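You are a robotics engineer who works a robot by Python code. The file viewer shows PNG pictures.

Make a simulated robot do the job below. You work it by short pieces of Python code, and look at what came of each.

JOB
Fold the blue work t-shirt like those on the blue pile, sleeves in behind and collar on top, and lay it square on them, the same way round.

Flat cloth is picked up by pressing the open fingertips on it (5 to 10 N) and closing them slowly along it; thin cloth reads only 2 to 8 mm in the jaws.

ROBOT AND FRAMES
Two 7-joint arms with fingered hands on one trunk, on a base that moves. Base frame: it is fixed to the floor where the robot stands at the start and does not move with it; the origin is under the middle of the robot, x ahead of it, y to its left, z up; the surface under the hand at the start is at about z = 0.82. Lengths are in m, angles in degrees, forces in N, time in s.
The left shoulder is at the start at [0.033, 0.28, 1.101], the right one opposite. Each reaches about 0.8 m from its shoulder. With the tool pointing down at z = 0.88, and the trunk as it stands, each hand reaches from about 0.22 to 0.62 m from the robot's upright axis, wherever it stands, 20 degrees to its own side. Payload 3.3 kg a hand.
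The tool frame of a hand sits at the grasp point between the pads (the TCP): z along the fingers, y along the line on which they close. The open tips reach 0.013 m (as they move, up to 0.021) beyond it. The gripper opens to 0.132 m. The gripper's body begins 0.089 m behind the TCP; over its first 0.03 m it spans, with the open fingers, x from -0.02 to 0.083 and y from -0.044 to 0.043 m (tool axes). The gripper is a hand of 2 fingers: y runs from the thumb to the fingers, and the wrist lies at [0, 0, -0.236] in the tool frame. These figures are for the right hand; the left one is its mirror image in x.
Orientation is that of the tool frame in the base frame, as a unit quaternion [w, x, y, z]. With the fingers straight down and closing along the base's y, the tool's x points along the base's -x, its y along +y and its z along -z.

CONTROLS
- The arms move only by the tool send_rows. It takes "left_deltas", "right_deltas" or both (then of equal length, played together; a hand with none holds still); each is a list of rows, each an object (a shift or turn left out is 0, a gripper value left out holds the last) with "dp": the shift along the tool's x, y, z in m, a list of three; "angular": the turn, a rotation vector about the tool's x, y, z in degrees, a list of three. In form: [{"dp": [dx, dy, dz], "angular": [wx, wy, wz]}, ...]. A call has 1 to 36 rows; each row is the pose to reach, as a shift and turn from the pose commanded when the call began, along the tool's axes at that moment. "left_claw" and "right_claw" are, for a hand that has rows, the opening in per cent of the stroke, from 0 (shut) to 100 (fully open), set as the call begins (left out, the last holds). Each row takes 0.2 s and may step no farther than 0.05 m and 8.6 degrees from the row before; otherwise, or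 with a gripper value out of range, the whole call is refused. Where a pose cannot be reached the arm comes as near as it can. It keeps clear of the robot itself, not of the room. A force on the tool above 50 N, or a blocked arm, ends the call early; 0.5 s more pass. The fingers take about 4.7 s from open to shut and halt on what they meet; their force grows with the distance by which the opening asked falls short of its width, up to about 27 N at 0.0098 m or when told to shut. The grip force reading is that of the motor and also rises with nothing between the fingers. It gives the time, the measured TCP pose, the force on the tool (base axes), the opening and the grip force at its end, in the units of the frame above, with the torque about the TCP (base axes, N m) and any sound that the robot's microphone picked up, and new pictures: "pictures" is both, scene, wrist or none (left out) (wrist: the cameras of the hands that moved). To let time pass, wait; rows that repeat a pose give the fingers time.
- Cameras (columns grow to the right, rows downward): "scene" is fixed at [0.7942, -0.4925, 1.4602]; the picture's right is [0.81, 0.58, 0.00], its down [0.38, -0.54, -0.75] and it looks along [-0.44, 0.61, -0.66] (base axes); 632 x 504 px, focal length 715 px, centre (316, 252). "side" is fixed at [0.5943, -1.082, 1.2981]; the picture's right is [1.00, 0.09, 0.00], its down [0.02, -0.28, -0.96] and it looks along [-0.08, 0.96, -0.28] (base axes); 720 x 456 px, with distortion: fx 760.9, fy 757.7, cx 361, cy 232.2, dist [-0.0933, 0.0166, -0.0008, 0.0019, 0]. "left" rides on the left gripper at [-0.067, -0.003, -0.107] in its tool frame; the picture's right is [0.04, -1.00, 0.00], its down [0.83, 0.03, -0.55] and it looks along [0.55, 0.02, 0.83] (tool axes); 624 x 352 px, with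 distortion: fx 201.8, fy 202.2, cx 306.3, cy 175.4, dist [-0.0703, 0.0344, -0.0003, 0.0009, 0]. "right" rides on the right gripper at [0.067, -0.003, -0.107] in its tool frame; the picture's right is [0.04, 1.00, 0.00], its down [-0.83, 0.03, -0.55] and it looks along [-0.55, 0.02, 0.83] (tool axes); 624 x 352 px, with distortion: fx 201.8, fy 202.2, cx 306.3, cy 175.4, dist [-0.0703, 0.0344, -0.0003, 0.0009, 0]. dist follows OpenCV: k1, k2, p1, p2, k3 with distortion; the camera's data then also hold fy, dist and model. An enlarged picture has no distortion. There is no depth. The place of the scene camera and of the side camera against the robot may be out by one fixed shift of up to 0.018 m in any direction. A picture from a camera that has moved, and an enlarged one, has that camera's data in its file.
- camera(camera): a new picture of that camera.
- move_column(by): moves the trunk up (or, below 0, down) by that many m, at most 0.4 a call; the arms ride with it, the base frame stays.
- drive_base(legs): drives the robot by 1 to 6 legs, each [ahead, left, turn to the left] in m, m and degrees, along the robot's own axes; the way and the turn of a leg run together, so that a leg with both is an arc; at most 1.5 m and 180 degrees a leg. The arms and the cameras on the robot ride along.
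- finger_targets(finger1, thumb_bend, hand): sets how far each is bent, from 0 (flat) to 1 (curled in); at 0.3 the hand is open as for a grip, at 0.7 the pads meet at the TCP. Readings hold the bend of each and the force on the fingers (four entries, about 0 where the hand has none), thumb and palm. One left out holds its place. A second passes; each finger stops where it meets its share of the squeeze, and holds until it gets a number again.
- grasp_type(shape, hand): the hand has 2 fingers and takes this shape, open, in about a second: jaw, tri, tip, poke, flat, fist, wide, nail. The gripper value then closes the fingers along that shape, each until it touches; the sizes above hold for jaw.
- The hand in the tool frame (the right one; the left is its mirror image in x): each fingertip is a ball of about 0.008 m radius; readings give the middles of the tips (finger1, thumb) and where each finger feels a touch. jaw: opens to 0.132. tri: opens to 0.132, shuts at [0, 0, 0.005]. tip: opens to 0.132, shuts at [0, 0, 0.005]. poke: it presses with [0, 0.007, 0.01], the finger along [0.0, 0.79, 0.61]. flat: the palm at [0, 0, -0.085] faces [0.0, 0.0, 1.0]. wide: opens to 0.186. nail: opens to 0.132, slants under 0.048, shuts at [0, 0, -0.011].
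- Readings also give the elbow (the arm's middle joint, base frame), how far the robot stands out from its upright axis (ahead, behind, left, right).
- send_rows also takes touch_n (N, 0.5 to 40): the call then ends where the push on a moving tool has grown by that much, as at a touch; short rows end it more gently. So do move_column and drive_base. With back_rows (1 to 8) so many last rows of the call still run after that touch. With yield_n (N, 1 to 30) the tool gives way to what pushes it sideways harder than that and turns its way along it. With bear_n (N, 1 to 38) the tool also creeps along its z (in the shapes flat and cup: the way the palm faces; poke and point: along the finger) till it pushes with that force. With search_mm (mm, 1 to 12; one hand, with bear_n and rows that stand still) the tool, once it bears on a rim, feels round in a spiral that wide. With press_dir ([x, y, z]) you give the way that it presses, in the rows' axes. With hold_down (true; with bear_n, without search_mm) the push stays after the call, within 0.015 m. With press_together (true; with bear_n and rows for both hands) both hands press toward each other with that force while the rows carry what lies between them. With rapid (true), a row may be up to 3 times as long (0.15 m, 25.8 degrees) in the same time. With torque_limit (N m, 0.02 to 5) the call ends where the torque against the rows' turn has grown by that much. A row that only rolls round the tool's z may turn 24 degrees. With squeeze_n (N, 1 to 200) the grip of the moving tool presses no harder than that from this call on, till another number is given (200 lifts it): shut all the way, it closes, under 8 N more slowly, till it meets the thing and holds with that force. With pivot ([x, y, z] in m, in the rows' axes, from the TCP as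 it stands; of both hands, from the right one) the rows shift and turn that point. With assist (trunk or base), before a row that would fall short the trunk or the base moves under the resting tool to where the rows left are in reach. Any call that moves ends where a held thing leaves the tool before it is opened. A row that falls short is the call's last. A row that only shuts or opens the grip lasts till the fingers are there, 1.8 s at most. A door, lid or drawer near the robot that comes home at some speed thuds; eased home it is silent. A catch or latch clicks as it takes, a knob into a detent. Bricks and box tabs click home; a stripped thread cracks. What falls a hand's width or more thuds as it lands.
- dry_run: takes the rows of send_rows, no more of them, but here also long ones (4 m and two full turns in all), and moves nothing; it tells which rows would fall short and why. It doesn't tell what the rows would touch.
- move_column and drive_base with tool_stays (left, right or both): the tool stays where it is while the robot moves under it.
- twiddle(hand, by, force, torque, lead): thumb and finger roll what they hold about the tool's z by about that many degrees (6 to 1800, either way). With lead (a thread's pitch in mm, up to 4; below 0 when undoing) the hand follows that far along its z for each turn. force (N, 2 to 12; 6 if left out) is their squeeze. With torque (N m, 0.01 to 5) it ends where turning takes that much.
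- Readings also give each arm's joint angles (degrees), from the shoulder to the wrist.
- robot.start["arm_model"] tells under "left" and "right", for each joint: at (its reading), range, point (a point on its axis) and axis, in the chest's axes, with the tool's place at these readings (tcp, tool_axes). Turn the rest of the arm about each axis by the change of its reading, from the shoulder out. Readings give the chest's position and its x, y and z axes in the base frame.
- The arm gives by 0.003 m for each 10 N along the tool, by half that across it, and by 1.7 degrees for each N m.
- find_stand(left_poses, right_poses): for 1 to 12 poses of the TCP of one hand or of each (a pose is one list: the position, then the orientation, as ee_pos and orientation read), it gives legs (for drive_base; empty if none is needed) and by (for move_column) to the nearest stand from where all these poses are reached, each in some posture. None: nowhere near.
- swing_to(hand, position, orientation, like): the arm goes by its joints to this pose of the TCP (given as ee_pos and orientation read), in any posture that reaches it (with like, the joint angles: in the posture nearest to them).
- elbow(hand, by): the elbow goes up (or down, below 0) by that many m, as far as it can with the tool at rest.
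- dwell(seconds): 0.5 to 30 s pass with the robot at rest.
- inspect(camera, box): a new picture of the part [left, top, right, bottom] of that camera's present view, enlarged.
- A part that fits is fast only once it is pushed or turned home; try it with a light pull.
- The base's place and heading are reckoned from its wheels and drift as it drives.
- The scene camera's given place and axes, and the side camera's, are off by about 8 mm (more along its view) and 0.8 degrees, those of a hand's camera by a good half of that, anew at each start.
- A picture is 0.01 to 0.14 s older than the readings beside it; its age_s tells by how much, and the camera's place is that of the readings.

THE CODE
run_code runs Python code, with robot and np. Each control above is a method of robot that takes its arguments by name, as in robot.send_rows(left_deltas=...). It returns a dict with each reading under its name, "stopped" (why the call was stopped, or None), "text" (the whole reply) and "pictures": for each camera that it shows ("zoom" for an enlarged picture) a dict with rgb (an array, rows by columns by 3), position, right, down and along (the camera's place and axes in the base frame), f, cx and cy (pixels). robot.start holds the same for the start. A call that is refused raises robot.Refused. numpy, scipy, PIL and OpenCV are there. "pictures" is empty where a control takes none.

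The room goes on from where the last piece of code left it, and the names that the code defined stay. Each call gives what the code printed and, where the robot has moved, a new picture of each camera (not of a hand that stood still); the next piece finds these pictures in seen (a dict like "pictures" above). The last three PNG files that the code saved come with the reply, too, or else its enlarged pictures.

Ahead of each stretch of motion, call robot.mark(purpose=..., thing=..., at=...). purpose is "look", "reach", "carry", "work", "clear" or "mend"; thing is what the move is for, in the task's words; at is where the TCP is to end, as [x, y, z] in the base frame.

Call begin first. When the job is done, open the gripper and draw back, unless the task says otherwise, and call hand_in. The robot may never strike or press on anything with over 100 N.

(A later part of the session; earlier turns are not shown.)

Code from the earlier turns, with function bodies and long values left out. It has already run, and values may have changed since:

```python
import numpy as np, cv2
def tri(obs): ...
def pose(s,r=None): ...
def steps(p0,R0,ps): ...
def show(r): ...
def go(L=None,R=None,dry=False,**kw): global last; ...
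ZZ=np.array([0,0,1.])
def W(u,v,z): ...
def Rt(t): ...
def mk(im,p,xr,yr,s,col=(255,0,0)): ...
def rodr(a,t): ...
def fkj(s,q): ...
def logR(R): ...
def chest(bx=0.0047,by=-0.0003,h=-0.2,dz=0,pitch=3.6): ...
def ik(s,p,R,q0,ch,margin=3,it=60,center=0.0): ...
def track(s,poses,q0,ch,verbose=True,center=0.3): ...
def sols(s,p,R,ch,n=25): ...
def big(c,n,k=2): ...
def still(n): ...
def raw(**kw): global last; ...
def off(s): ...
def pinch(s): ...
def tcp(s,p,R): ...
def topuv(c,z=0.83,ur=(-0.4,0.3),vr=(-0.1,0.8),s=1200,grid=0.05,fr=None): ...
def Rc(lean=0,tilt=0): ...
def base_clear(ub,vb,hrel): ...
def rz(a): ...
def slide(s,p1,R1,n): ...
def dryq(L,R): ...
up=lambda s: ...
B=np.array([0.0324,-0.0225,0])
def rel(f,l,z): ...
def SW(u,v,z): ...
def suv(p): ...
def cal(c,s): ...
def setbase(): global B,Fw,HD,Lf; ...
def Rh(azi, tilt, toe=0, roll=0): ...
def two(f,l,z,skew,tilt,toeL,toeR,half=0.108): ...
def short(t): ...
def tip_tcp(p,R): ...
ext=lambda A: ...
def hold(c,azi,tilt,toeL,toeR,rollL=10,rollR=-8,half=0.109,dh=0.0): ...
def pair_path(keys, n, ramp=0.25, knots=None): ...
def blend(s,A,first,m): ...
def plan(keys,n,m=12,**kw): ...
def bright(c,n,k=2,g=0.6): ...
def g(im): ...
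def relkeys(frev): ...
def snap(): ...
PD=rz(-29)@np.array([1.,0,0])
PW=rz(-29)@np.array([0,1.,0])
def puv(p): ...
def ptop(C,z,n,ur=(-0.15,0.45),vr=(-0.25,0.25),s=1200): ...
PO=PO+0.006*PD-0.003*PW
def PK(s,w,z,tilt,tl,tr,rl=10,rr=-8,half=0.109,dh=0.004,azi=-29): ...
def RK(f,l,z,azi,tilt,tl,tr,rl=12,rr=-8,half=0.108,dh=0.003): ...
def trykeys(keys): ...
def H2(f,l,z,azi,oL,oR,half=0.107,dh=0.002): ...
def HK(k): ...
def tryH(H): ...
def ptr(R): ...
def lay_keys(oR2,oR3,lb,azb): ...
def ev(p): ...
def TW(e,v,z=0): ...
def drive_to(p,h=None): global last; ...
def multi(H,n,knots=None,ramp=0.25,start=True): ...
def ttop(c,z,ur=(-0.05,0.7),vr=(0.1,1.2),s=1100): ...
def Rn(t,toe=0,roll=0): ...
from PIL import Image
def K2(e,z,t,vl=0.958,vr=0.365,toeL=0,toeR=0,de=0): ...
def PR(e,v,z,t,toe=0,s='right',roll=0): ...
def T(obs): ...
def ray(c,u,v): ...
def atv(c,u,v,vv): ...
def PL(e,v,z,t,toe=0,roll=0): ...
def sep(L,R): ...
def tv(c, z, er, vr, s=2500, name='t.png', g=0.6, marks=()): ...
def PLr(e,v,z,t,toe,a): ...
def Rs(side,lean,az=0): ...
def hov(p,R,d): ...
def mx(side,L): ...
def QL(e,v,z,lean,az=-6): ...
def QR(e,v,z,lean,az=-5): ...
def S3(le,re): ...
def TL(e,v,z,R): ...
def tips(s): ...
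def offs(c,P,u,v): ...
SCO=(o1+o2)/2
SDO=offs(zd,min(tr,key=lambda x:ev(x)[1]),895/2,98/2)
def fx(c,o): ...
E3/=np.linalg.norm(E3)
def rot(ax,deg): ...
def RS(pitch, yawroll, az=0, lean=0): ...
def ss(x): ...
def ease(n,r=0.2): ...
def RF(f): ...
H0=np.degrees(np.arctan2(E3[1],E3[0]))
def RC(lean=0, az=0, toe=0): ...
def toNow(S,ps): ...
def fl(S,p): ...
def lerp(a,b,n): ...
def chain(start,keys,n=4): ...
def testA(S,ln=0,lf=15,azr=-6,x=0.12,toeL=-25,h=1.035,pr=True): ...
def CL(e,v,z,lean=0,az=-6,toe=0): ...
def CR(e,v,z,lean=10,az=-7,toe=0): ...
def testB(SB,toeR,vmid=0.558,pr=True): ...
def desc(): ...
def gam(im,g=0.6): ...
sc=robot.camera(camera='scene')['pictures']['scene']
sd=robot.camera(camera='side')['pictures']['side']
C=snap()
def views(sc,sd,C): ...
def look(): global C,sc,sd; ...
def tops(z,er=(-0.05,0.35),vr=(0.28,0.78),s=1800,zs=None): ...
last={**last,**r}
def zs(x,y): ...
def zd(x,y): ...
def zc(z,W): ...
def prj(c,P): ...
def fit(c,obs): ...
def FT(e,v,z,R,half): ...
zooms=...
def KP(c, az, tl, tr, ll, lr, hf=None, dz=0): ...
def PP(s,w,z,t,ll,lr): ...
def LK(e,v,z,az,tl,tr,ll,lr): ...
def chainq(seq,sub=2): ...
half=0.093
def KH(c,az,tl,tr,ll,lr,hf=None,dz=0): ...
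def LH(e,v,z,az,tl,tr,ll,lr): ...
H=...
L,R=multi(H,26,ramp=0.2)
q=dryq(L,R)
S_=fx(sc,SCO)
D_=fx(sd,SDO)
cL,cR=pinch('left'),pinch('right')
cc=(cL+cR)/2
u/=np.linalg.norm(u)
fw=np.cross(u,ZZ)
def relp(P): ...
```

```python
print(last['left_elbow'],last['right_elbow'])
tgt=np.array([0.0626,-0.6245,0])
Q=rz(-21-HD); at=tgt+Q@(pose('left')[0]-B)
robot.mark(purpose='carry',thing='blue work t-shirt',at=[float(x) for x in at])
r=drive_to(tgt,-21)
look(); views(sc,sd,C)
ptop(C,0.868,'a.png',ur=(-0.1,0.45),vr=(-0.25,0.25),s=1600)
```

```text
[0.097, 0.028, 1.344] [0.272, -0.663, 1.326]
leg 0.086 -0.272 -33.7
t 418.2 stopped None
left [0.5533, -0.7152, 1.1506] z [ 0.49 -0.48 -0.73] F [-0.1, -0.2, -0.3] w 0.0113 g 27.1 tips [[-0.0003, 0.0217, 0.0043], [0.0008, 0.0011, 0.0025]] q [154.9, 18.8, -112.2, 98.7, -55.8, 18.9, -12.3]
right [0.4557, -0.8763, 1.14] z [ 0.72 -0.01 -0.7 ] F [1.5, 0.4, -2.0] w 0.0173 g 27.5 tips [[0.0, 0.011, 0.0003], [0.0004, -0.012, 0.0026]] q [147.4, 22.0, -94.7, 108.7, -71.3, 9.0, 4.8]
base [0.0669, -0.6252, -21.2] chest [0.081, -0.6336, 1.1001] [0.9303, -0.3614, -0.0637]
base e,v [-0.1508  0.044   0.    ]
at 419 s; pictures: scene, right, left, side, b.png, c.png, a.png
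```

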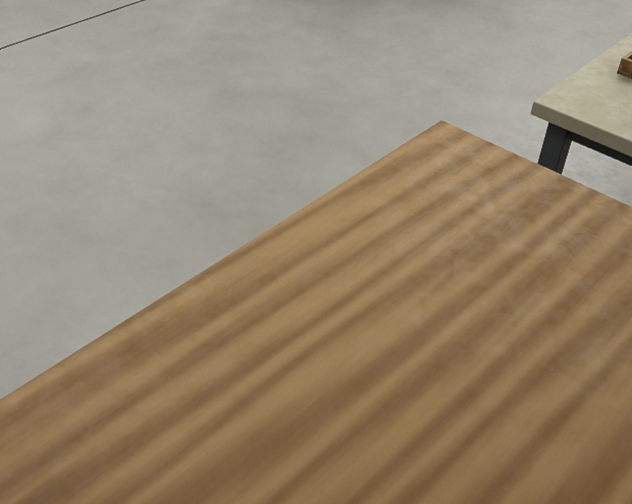

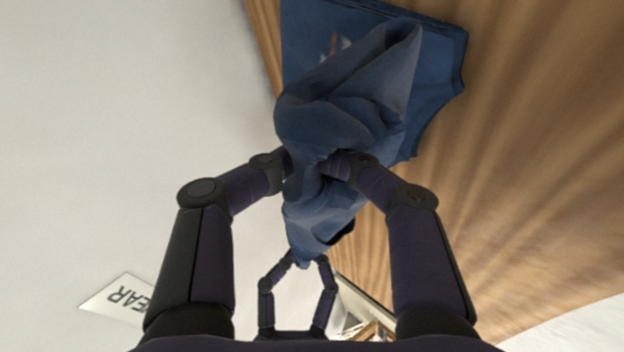

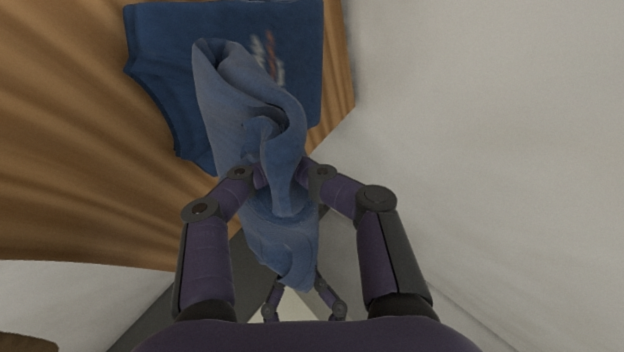

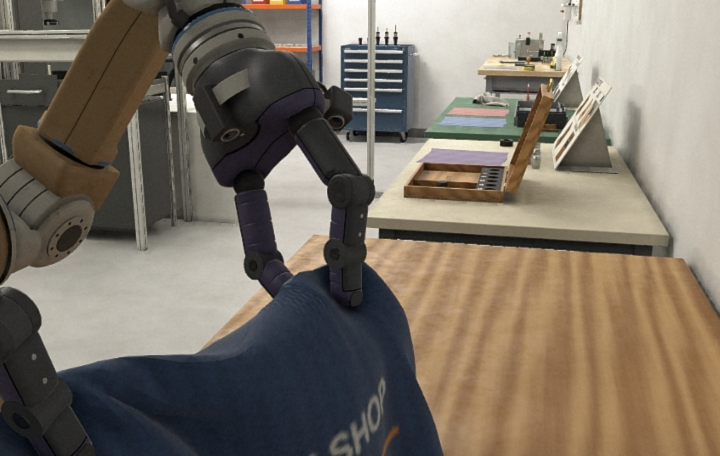

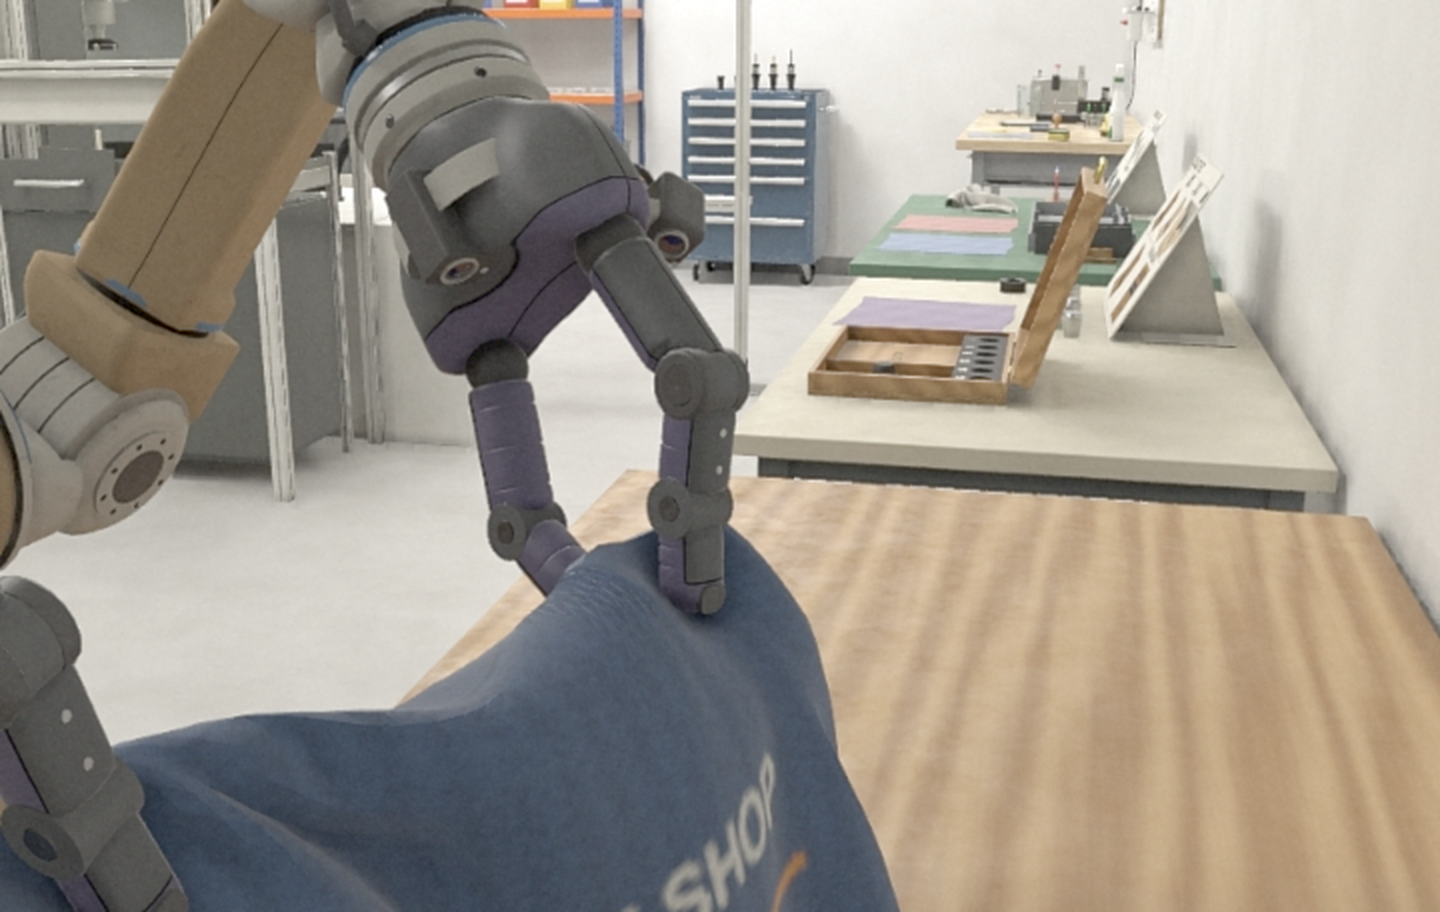

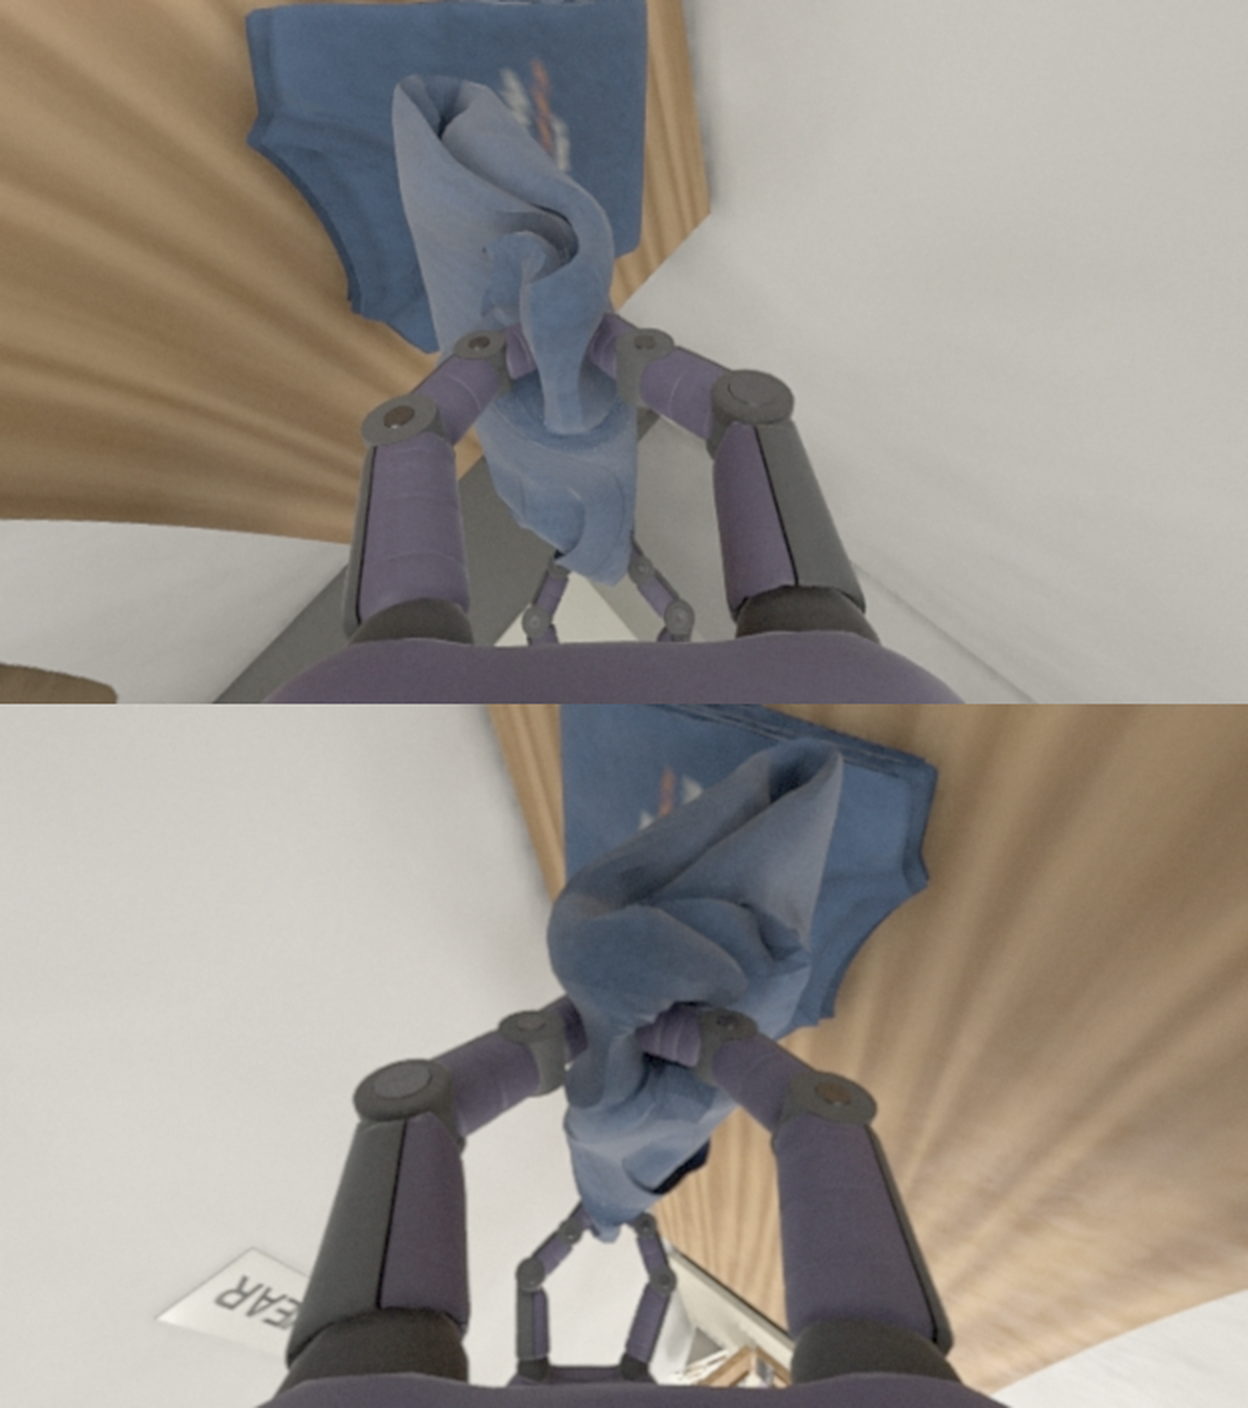

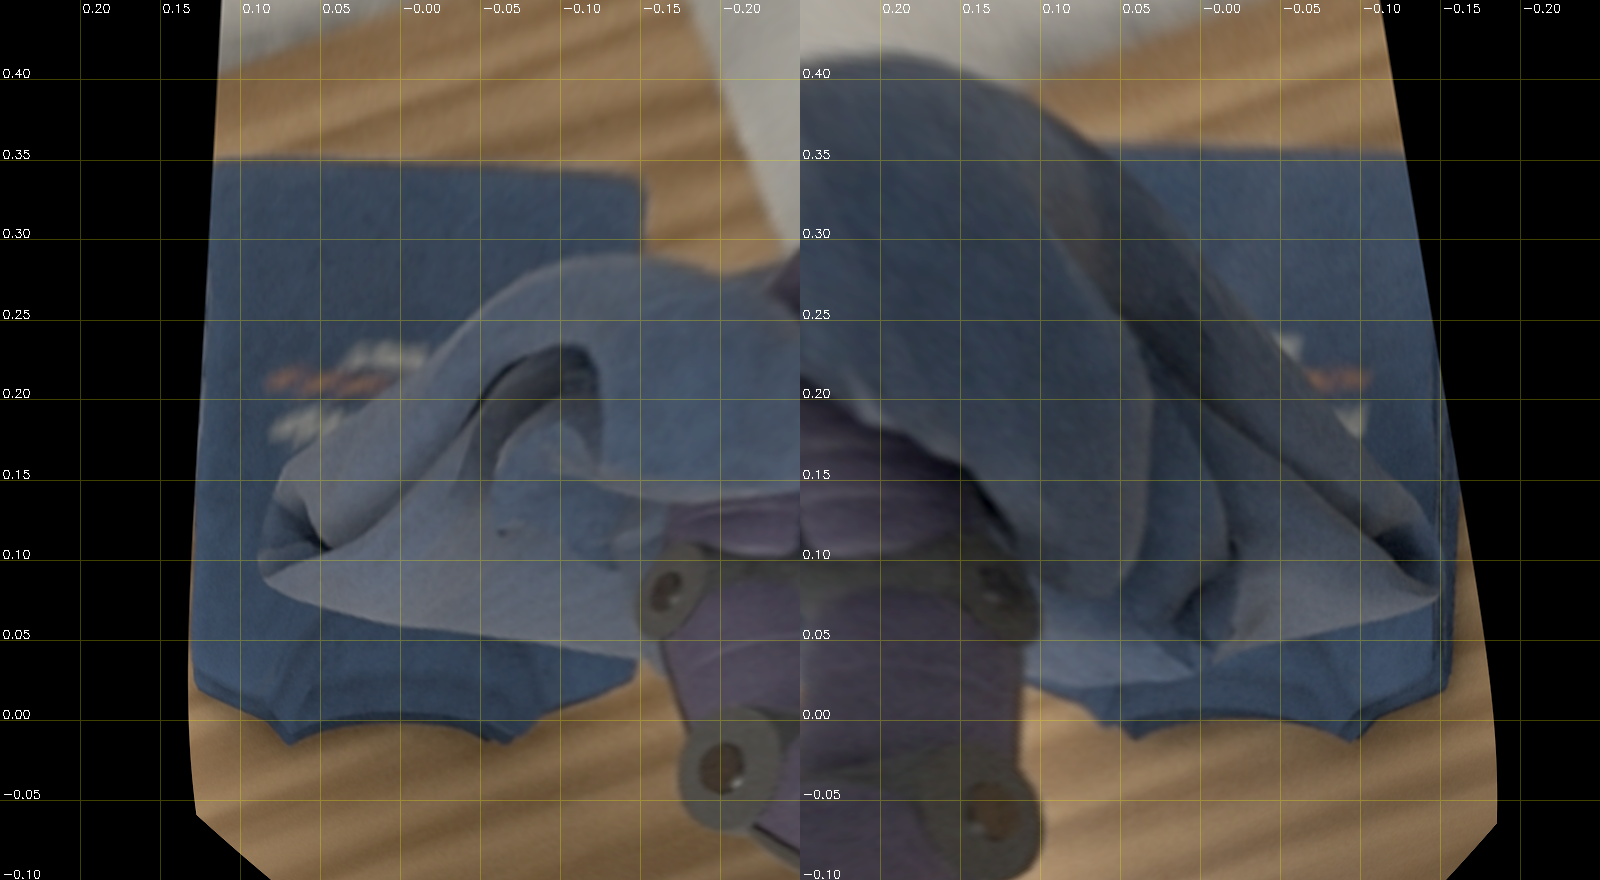

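```python
PO=PO-0.010*PW; PD=rz(-1)@PD; PW=rz(-1)@PW; PO=PO+0.002*PW
azP=-30-(H0+90)
def sw(P): d=P-PO; return np.round([d@PD,d@PW,P[2]],3)
print(sw(pinch('left')),sw(pinch('right')))
def PH(s,w,z,tl,tr,ll,lr,daz=0): return KH(PO+s*PD+w*PW+z*ZZ,azP+daz,tl,tr,ll,lr)
H=[PH(0.15,-0.012,1.135,45,50,10,-21),PH(0.265,-0.005,1.105,48,56,11,-23)]
nxt=[PH(0.265,-0.005,1.08,48,56,11,-23),PH(0.235,-0.004,1.035,44,50,9,-21),PH(0.19,-0.003,0.985,34,38,7,-17),PH(0.15,-0.002,0.935,21,23,3,-12),PH(0.13,-0.002,0.895,10,10,0,-8)]
L,R=multi(H,14,ramp=0.35)
print(mx('left',L),mx('right',R)); print(chainq(H+nxt,4))
```

```text
[0.028 0.053 1.14 ] [ 0.031 -0.134  1.139]
[0.024 0.648] [0.024 1.541]
left hand would fall short: row 8, 9, 10, 11, 12, 27, 28 (row 8: joint 3 at its end (1 is at the shoulder); short by 0.014 m and 0.0 degrees; another posture of the arm reaches the last pose; with assist the robot looks for a place from which the rows are in reach)
at 420 s; pictures: scene, side
```

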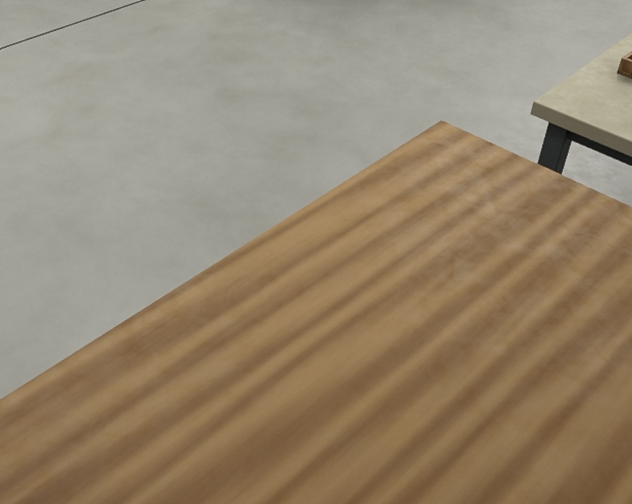

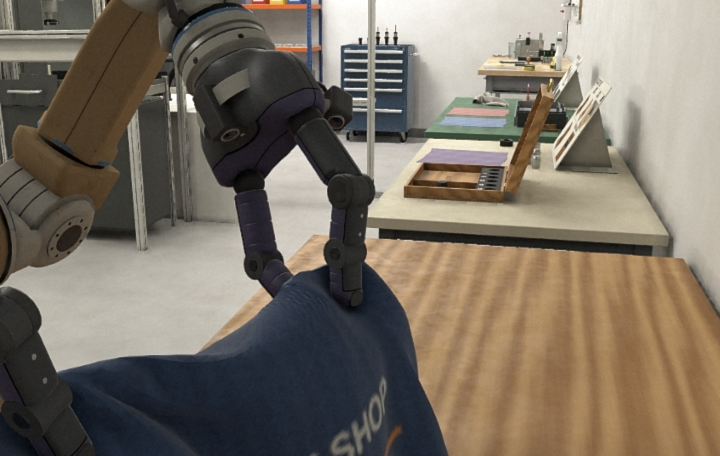

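```python
for dl,dt in ((6,0),(6,5),(10,3),(0,10)):
    H=[PH(0.15,-0.012,1.135,45+dt/2,50,10+dl/2,-21),PH(0.265,-0.005,1.105,48+dt,56,11+dl,-23)]
    nxt=[PH(0.265,-0.005,1.08,48+dt,56,11+dl,-23),PH(0.235,-0.004,1.035,44+dt,50,9+dl,-21),PH(0.19,-0.003,0.985,34+dt,38,7+dl,-17),PH(0.15,-0.002,0.935,21+dt,23,3+dl,-12),PH(0.135,-0.002,0.895,10+dt/2,10,0+dl,-8),PH(0.08,-0.002,0.89,2,2,0+dl/2,-6)]
    print(dl,dt,chainq(H+nxt,4)[:300])
```

```text
6 0 left hand would fall short: row 8, 9, 10, 11, 27, 28, 29, 30, 31, 32 (row 8: joint 3 at its end (1 is at the shoulder); short by 0.011 m and 0.0 degrees; another posture of the arm reaches the last pose; with assist the robot looks for a place from which the rows are in reach)
6 5 left hand would fall short: row 29, 30, 31, 32 (row 29: joint 3 at its end (1 is at the shoulder); short by 0.005 m and 2.0 degrees; another posture of the arm reaches the last pose; with assist the robot looks for a place from which the rows are in reach)
10 3 left hand would fall short: row 31 (row 31: joint 3 at its end (1 is at the shoulder); short by 0.005 m and 2.0 degrees; another posture of the arm reaches the last pose; with assist the robot looks for a place from which the rows are in reach)
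0 10 left hand would fall short: row 30, 31, 32 (row 30: joint 3 at its end (1 is at the shoulder); short by 0.01 m and 3.0 degrees; another posture of the arm reaches the last pose; with assist the robot looks for a place from which the rows are in reach)
at 420 s; pictures: scene, side
```

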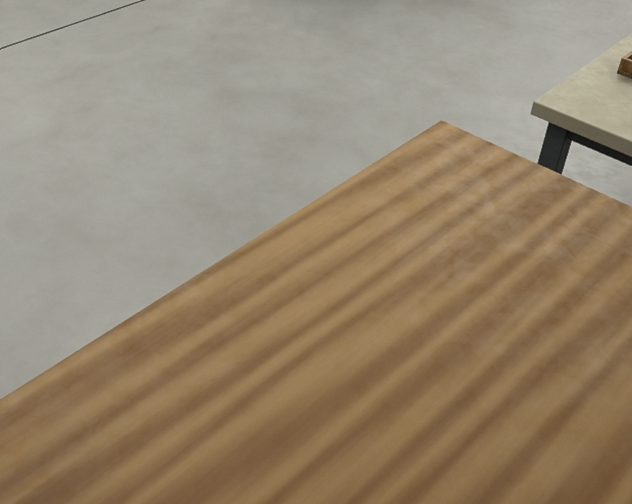

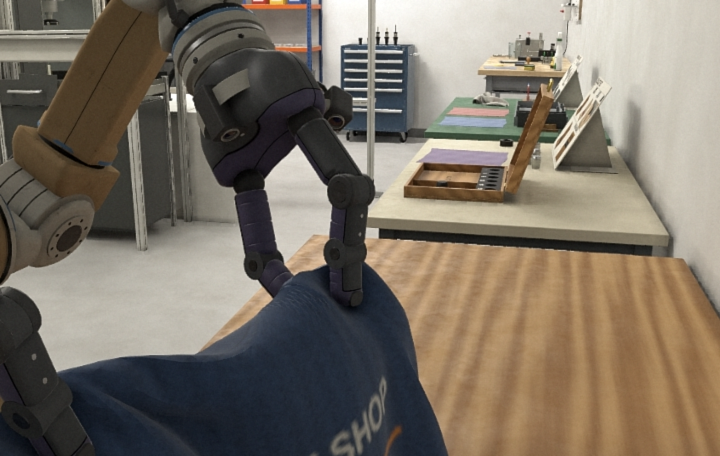

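```python
eb,vb=ev(B)[:2]; hb=HD-H0
def seqP(dl=0,dt=0):
    return [PH(0.15,-0.012,1.135,45+dt/2,50,10+dl/2,-21),PH(0.265,-0.005,1.105,48+dt,56,11+dl,-23),PH(0.265,-0.005,1.08,48+dt,56,11+dl,-23),PH(0.235,-0.004,1.035,44+dt,50,9+dl,-21),PH(0.19,-0.003,0.985,34+dt,38,7+dl,-17),PH(0.15,-0.002,0.935,21+dt,23,3+dl,-12),PH(0.135,-0.002,0.895,10,10,0+dl,-8),PH(0.09,-0.002,0.89,0,0,0+dl/2,-6),PH(0.04,-0.002,0.89,-8,-8,0+dl/2,-6)]
import re
for dv,dh in ((-0.04,0),(-0.08,0),(0,-6),(-0.03,-5),(-0.06,4)):
    S=(eb,vb+dv,hb+dh)
    t=chainq([(toNow(S,a),toNow(S,b)) for a,b in seqP(2,2)],4)
    print(dv,dh,[x[:150] for x in t.split('\n')])
```

```text
-0.04 0 ['left hand would fall short: row 29, 30, 31, 32, 33, 34, 35, 36 (row 29: joint 3 at its end (1 is at the shoulder); short by 0.01 m and 3.0 degrees; th', "right hand would fall short: row 27, 28, 29, 30, 31, 32, 33, 34, 35, 36 (row 27: the arm would meet the robot's body; short by 0.005 m and 2.0 degrees"]
-0.08 0 ["right hand would fall short: row 25, 26, 27, 28, 29, 30, 31, 32, 33, 34, 35, 36 (row 25: the arm would meet the robot's body; short by 0.007 m and 2.0"]
0 -6 ['left hand would fall short: row 31, 32, 33 (row 31: joint 3 at its end (1 is at the shoulder); short by 0.003 m and 1.0 degrees; another posture of th', "right hand would fall short: row 25, 26, 27, 28, 29, 30, 31, 32, 33, 34, 35, 36 (row 25: the arm would meet the robot's body; short by 0.004 m and 1.0"]
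-0.03 -5 ["right hand would fall short: row 25, 26, 27, 28, 29, 30, 31, 32, 33, 34, 35, 36 (row 25: the arm would meet the robot's body; short by 0.011 m and 3.0"]
-0.06 4 ['left hand would fall short: row 28, 29, 30, 31, 32, 33, 34, 35, 36 (row 28: joint 3 at its end (1 is at the shoulder); short by 0.011 m and 3.0 degree', "right hand would fall short: row 31, 32, 33 (row 31: the arm would meet the robot's body; short by 0.011 m and 3.0 degrees; another posture of the arm"]
at 420 s; pictures: scene, side
```

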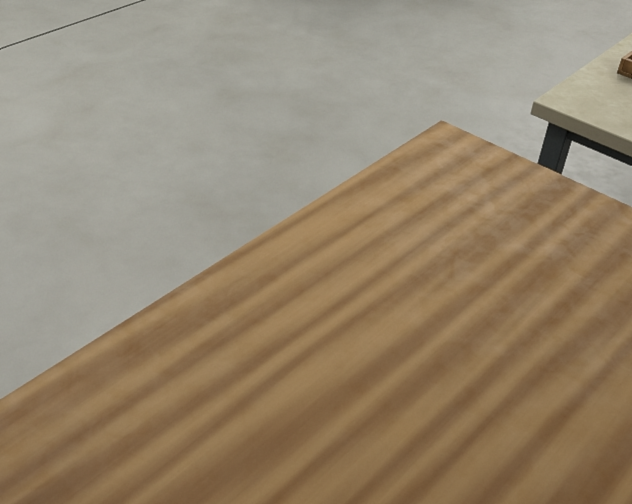

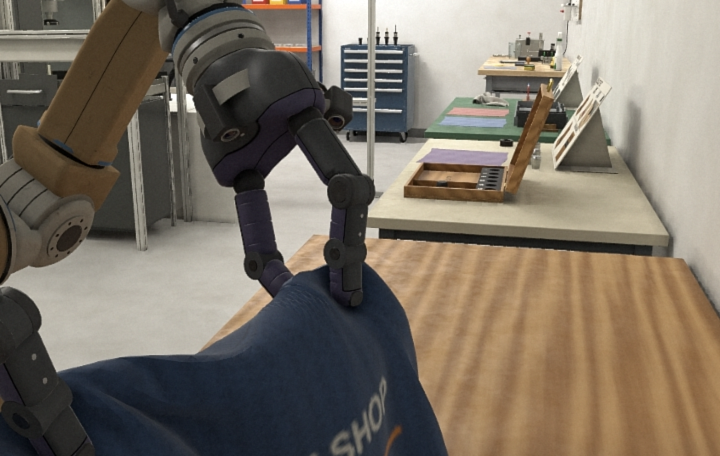

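```python
for key in [(0.125,0,0.893,5,5,0,-6),(0.09,0,0.89,0,0,0,-6),(0.06,0,0.89,-8,-8,0,-6)]:
    print(key,chainq([PH(*key)],6))
for ll,lr in ((10,-10),(16,-14),(22,-20)):
    sq=[PH(0.15,-0.012,1.135,48,50,13,-21),PH(0.265,-0.005,1.105,54,56,17,-23),PH(0.265,-0.005,1.08,54,56,17,-23),PH(0.235,-0.004,1.035,48,50,16,-21),PH(0.19,-0.003,0.985,37,38,15,-17),PH(0.15,-0.002,0.935,23,23,ll,lr),PH(0.135,-0.002,0.895,12,12,ll,lr),PH(0.09,-0.002,0.89,2,2,ll,lr),PH(0.04,-0.002,0.89,-5,-5,ll,lr)]
    print(ll,lr,[x[:150] for x in chainq(sq,4).split('\n')])
print(robot.start['arm_model']['left'].keys() if isinstance(robot.start['arm_model']['left'],dict) else robot.start['arm_model']['left'][:1])
```

```text
(0.125, 0, 0.893, 5, 5, 0, -6) left hand would fall short: row 6 (row 6: joint 3 at its end (1 is at the shoulder); short by 0.043 m and 6.0 degrees; another posture of the arm reaches the last pose; with assist the robot looks for a place from which the rows are in reach)
right hand would fall short: row 6 (row 6: the arm would meet the robot's body; short by 0.018 m and 3.0 degrees; the last pose is in reach with the trunk moved by -0.1 m; with assist the robot looks for a place from which the rows are in reach)
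(0.09, 0, 0.89, 0, 0, 0, -6) left hand would fall short: row 6 (row 6: joint 3 at its end (1 is at the shoulder); short by 0.034 m and 5.0 degrees; another posture of the arm reaches the last pose; with assist the robot looks for a place from which the rows are in reach)
(0.06, 0, 0.89, -8, -8, 0, -6) left hand would fall short: row 6 (row 6: joint 3 at its end (1 is at the shoulder); short by 0.044 m and 8.0 degrees; another posture of the arm reaches the last pose; with assist the robot looks for a place from which the rows are in reach)
10 -10 ['left hand would fall short: row 31, 32 (row 31: joint 3 at its end (1 is at the shoulder); short by 0.01 m and 3.0 degrees; another posture of the arm']
16 -14 ['every row is in reach']
22 -20 ['every row is in reach']
dict_keys(['at', 'range', 'point', 'axis', 'slides', 'tcp', 'tool_axes'])
at 420 s; pictures: scene, side
```

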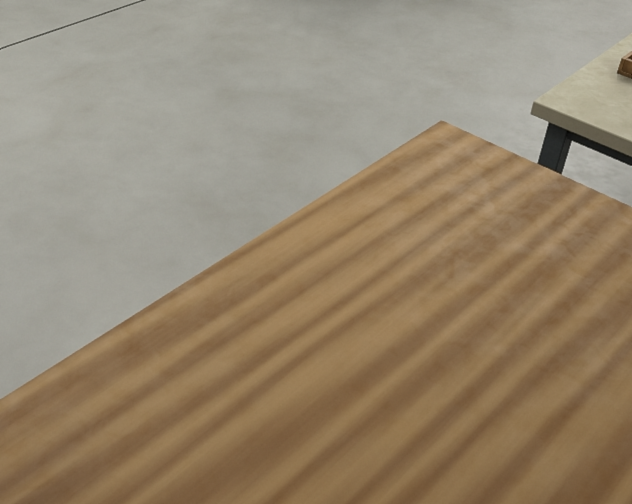

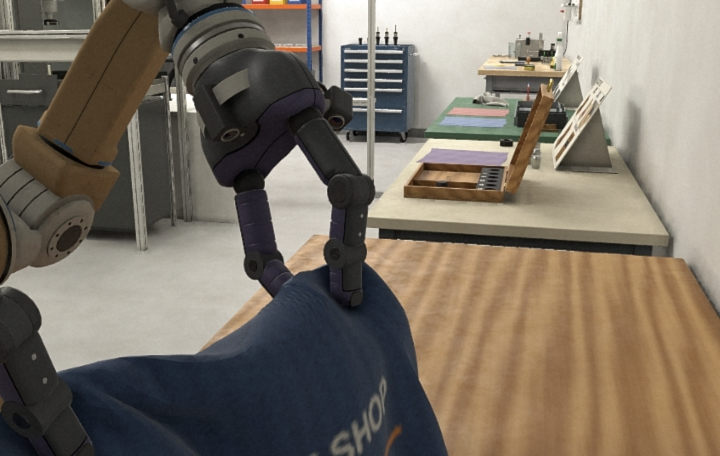

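```python
pre=[PH(0.15,-0.012,1.135,48,50,13,-21),PH(0.265,-0.005,1.105,54,56,17,-23),PH(0.265,-0.005,1.08,54,56,17,-23),PH(0.225,-0.004,1.04,46,48,16,-19),PH(0.17,-0.003,0.995,32,32,14,-13)]
for t,ll,lr in ((8,12,-6),(8,16,-10),(8,20,-14),(12,12,-4),(12,14,0),(16,8,0),(4,20,-14),(4,24,-18)):
    sq=pre+[PH(0.125,-0.002,0.945,t+4,t+4,ll,lr),PH(0.135,-0.002,0.893,t,t,ll,lr)]
    print(t,ll,lr,[x[:125] for x in chainq(sq,4).split('\n')])
```

```text
8 12 -6 ['left hand would fall short: row 26, 27, 28 (row 26: joint 3 at its end (1 is at the shoulder); short by 0.012 m and 1.0 degre', "right hand would fall short: row 27, 28 (row 27: the arm would meet the robot's body; short by 0.012 m and 1.0 degrees; the l"]
8 16 -10 ['left hand would fall short: row 27, 28 (row 27: joint 3 at its end (1 is at the shoulder); short by 0.012 m and 1.0 degrees; ']
8 20 -14 ['left hand would fall short: row 28 (row 28: joint 3 at its end (1 is at the shoulder); short by 0.014 m and 1.0 degrees; anot']
12 12 -4 ["right hand would fall short: row 27, 28 (row 27: the arm would meet the robot's body; short by 0.012 m and 1.0 degrees; the l"]
12 14 0 ["right hand would fall short: row 24, 25, 26, 27, 28 (row 24: the arm would meet the robot's body; short by 0.016 m and 5.0 de"]
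16 8 0 ["right hand would fall short: row 24, 25, 26, 27, 28 (row 24: the arm would meet the robot's body; short by 0.005 m and 1.0 de"]
4 20 -14 ['left hand would fall short: row 24, 25, 26, 27, 28 (row 24: joint 3 at its end (1 is at the shoulder); short by 0.004 m and 2']
4 24 -18 ['left hand would fall short: row 25, 26, 27, 28 (row 25: joint 3 at its end (1 is at the shoulder); short by 0.005 m and 1.0 d']
at 420 s; pictures: scene, side
```

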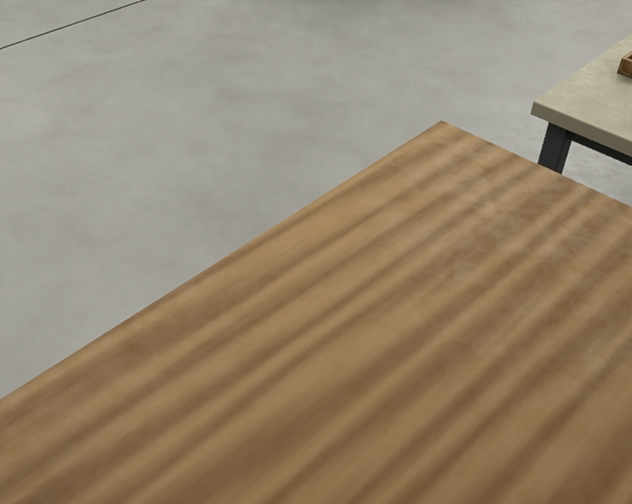

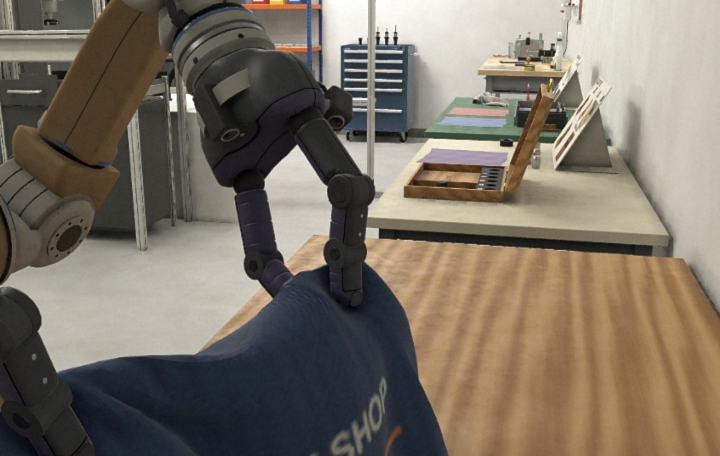

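```python
H=[PH(0.15,-0.014,1.135,48,50,13,-21),PH(0.262,-0.005,1.104,54,58,16,-23)]
L,R=multi(H,16,ramp=0.4)
q=dryq(L,R); print(mx('left',L),mx('right',R),q)
robot.mark(purpose='carry',thing='blue work t-shirt',at=[float(x) for x in H[-1][0][0]])
def pviews(z=0.872,ur=(-0.08,0.42),vr=(-0.22,0.22),s=1800):
    global C
    C=snap()
    Image.fromarray(np.vstack([gam(C['left']['rgb']),gam(C['right']['rgb'])])).resize((1248,1408),Image.LANCZOS).save('c.png')
    ptop(C,z,'a.png',ur=ur,vr=vr,s=s)
if 'every' in q:
    r=go(L,R)
    print(sw(pinch('left')),sw(pinch('right')))
    pviews()
```

```text
[0.023 1.313] [0.022 1.614] every row is in reach
t 423.9 stopped None
left [0.7717, -0.7999, 1.1153] z [ 0.54 -0.63 -0.56] F [-0.1, 0.1, -0.6] w 0.011 g 26.6 tips [[-0.0003, 0.0217, 0.0043], [0.0008, 0.0011, 0.0025]] q [123.7, 2.2, -125.3, 38.0, -31.0, 26.1, -42.3]
right [0.6742, -0.9587, 1.104] z [ 0.87 -0.05 -0.49] F [1.2, 0.5, -2.2] w 0.0163 g 27.5 tips [[0.0003, 0.0106, 0.0012], [0.0, -0.0117, 0.0039]] q [125.4, 11.4, -111.6, 67.4, -41.7, -6.4, -31.0]
base [0.067, -0.6251, -21.2] chest [0.0829, -0.6336, 1.1003] [0.9303, -0.361, -0.0652]
[0.262 0.088 1.104] [ 0.263 -0.096  1.103]
at 424 s; pictures: scene, right, left, side, c.png, a.png
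```

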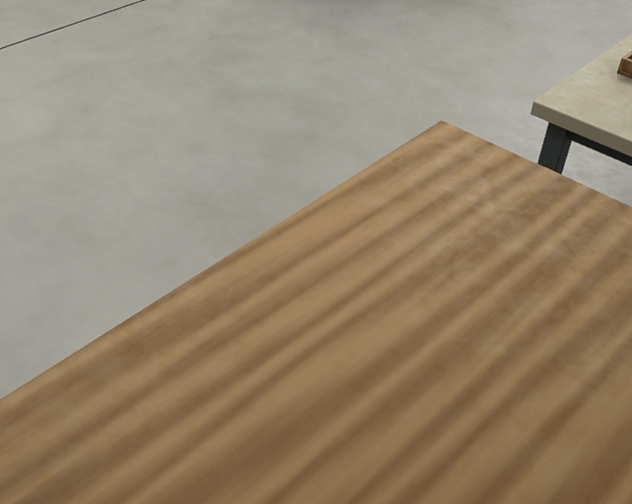

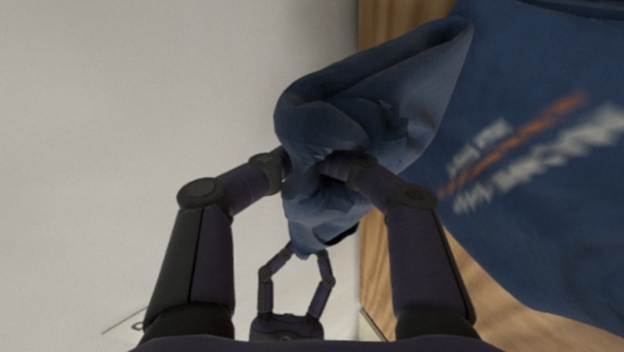

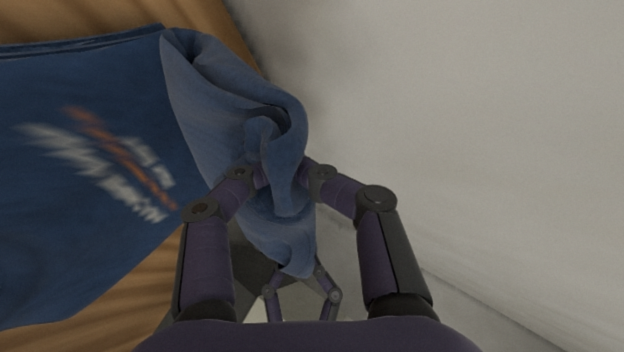

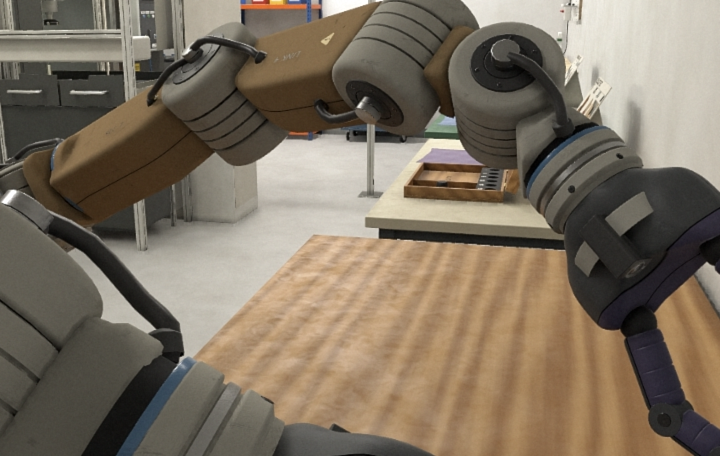

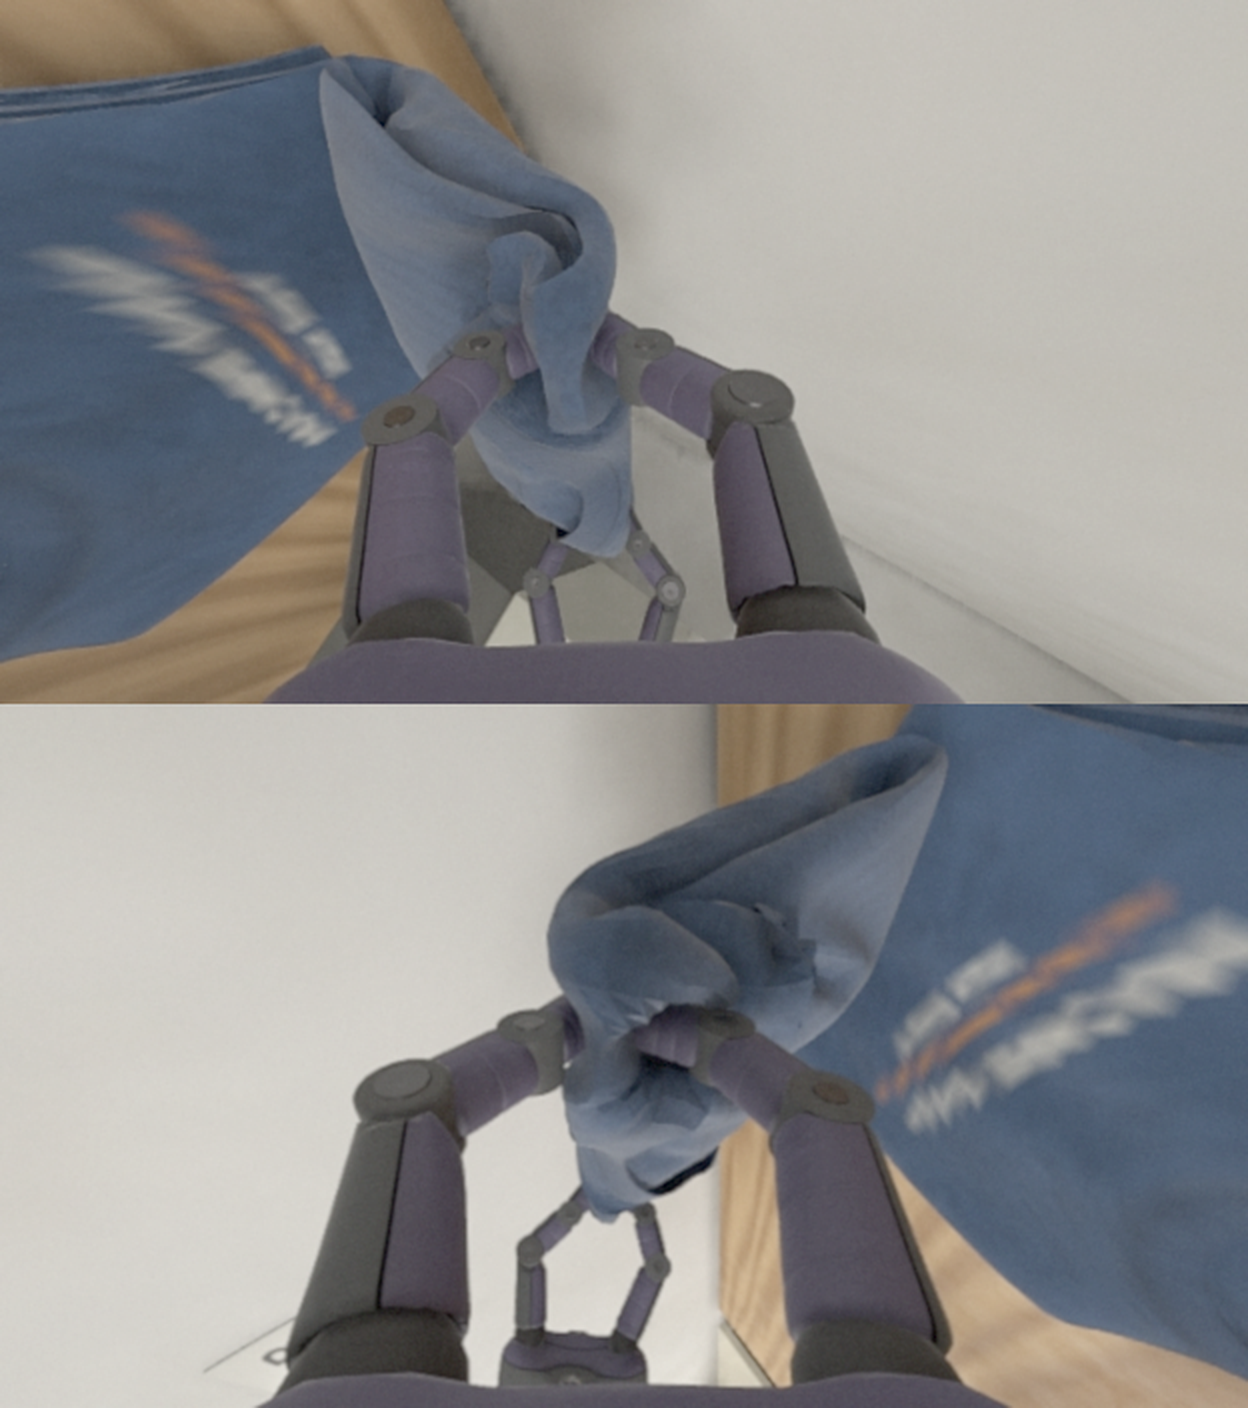

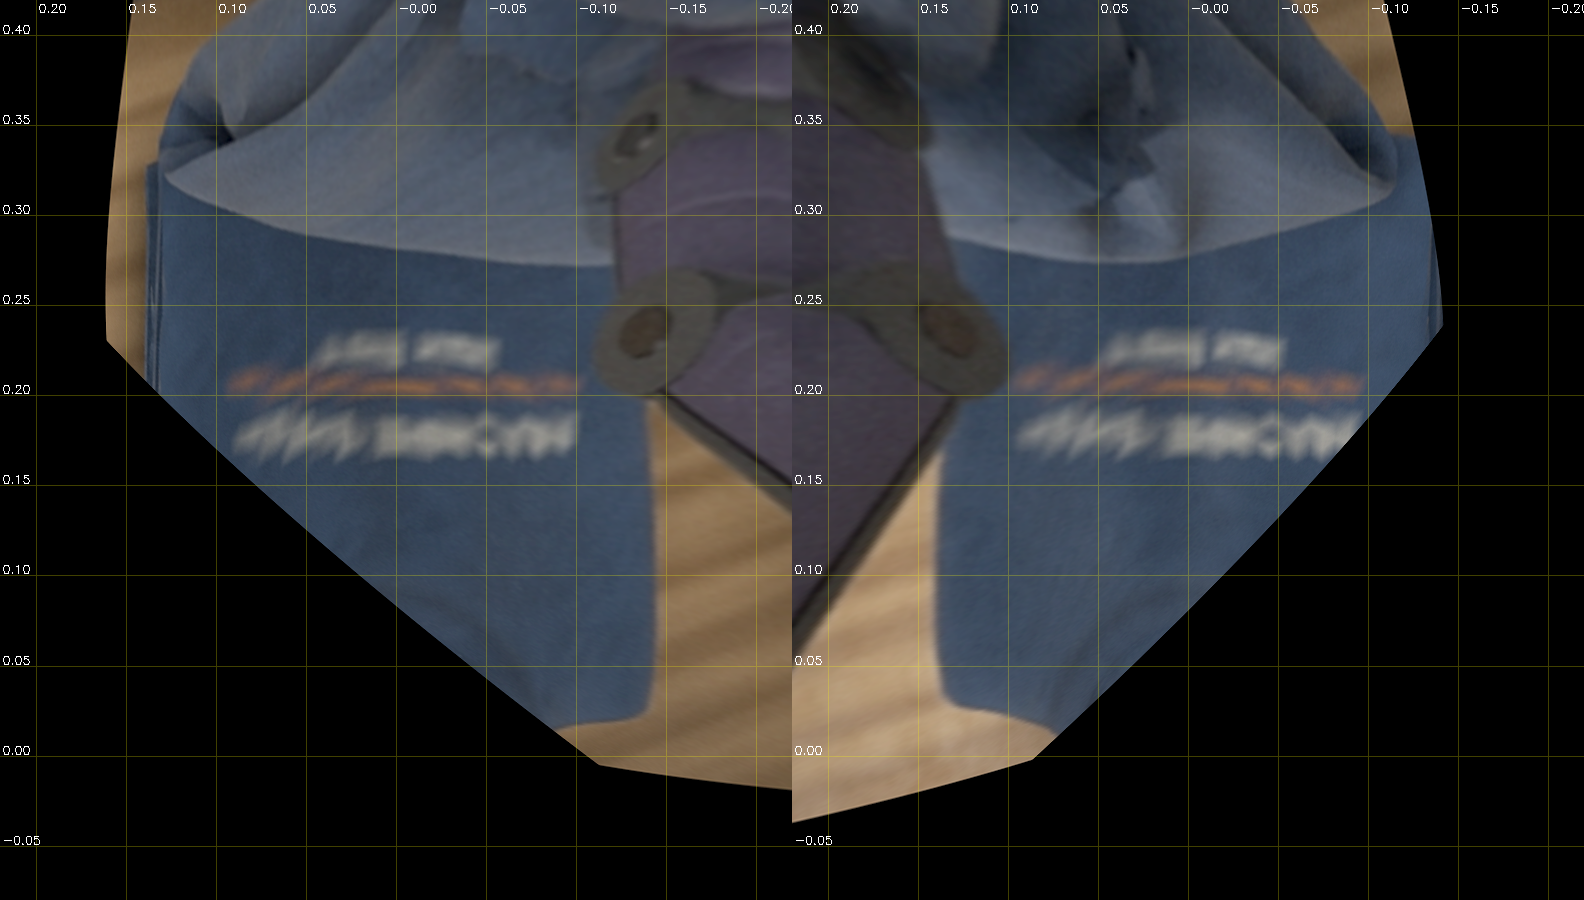

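```python
H=[PH(0.268,-0.008,1.076,55,59,16,-23),PH(0.243,-0.007,1.036,49,52,15,-20),PH(0.20,-0.005,0.992,36,37,14,-15),PH(0.160,-0.004,0.958,22,22,13,-11)]
L,R=multi(H,18,ramp=0.25)
q=dryq(L,R); print(mx('left',L),mx('right',R),q)
robot.mark(purpose='carry',thing='blue work t-shirt',at=[float(x) for x in H[-1][0][0]])
if 'every' in q:
    r=go(L,R)
    print(sw(pinch('left')),sw(pinch('right')))
    pviews(0.885)
```

```text
[0.014 3.43 ] [0.014 3.793] every row is in reach
t 429.1 stopped None
left [0.688, -0.7516, 0.9655] z [ 0.2  -0.38 -0.91] F [0.2, 0.0, -0.1] w 0.011 g 27.0 tips [[-0.0003, 0.0217, 0.0043], [0.0001, 0.0015, 0.0016]] q [119.3, -2.7, -133.2, 38.8, -46.9, 46.6, -39.3]
right [0.5852, -0.91, 0.9606] z [ 0.42 -0.02 -0.91] F [0.7, 0.5, -0.6] w 0.015 g 27.0 tips [[-0.0009, 0.0114, 0.0031], [0.0, -0.0115, 0.0031]] q [119.5, -2.5, -110.9, 52.7, -67.8, 18.4, -23.3]
base [0.067, -0.6251, -21.2] chest [0.0829, -0.6335, 1.1003] [0.9303, -0.361, -0.0652]
[0.159 0.089 0.959] [ 0.16  -0.098  0.958]
at 429 s; pictures: scene, right, left, side, c.png, a.png
```

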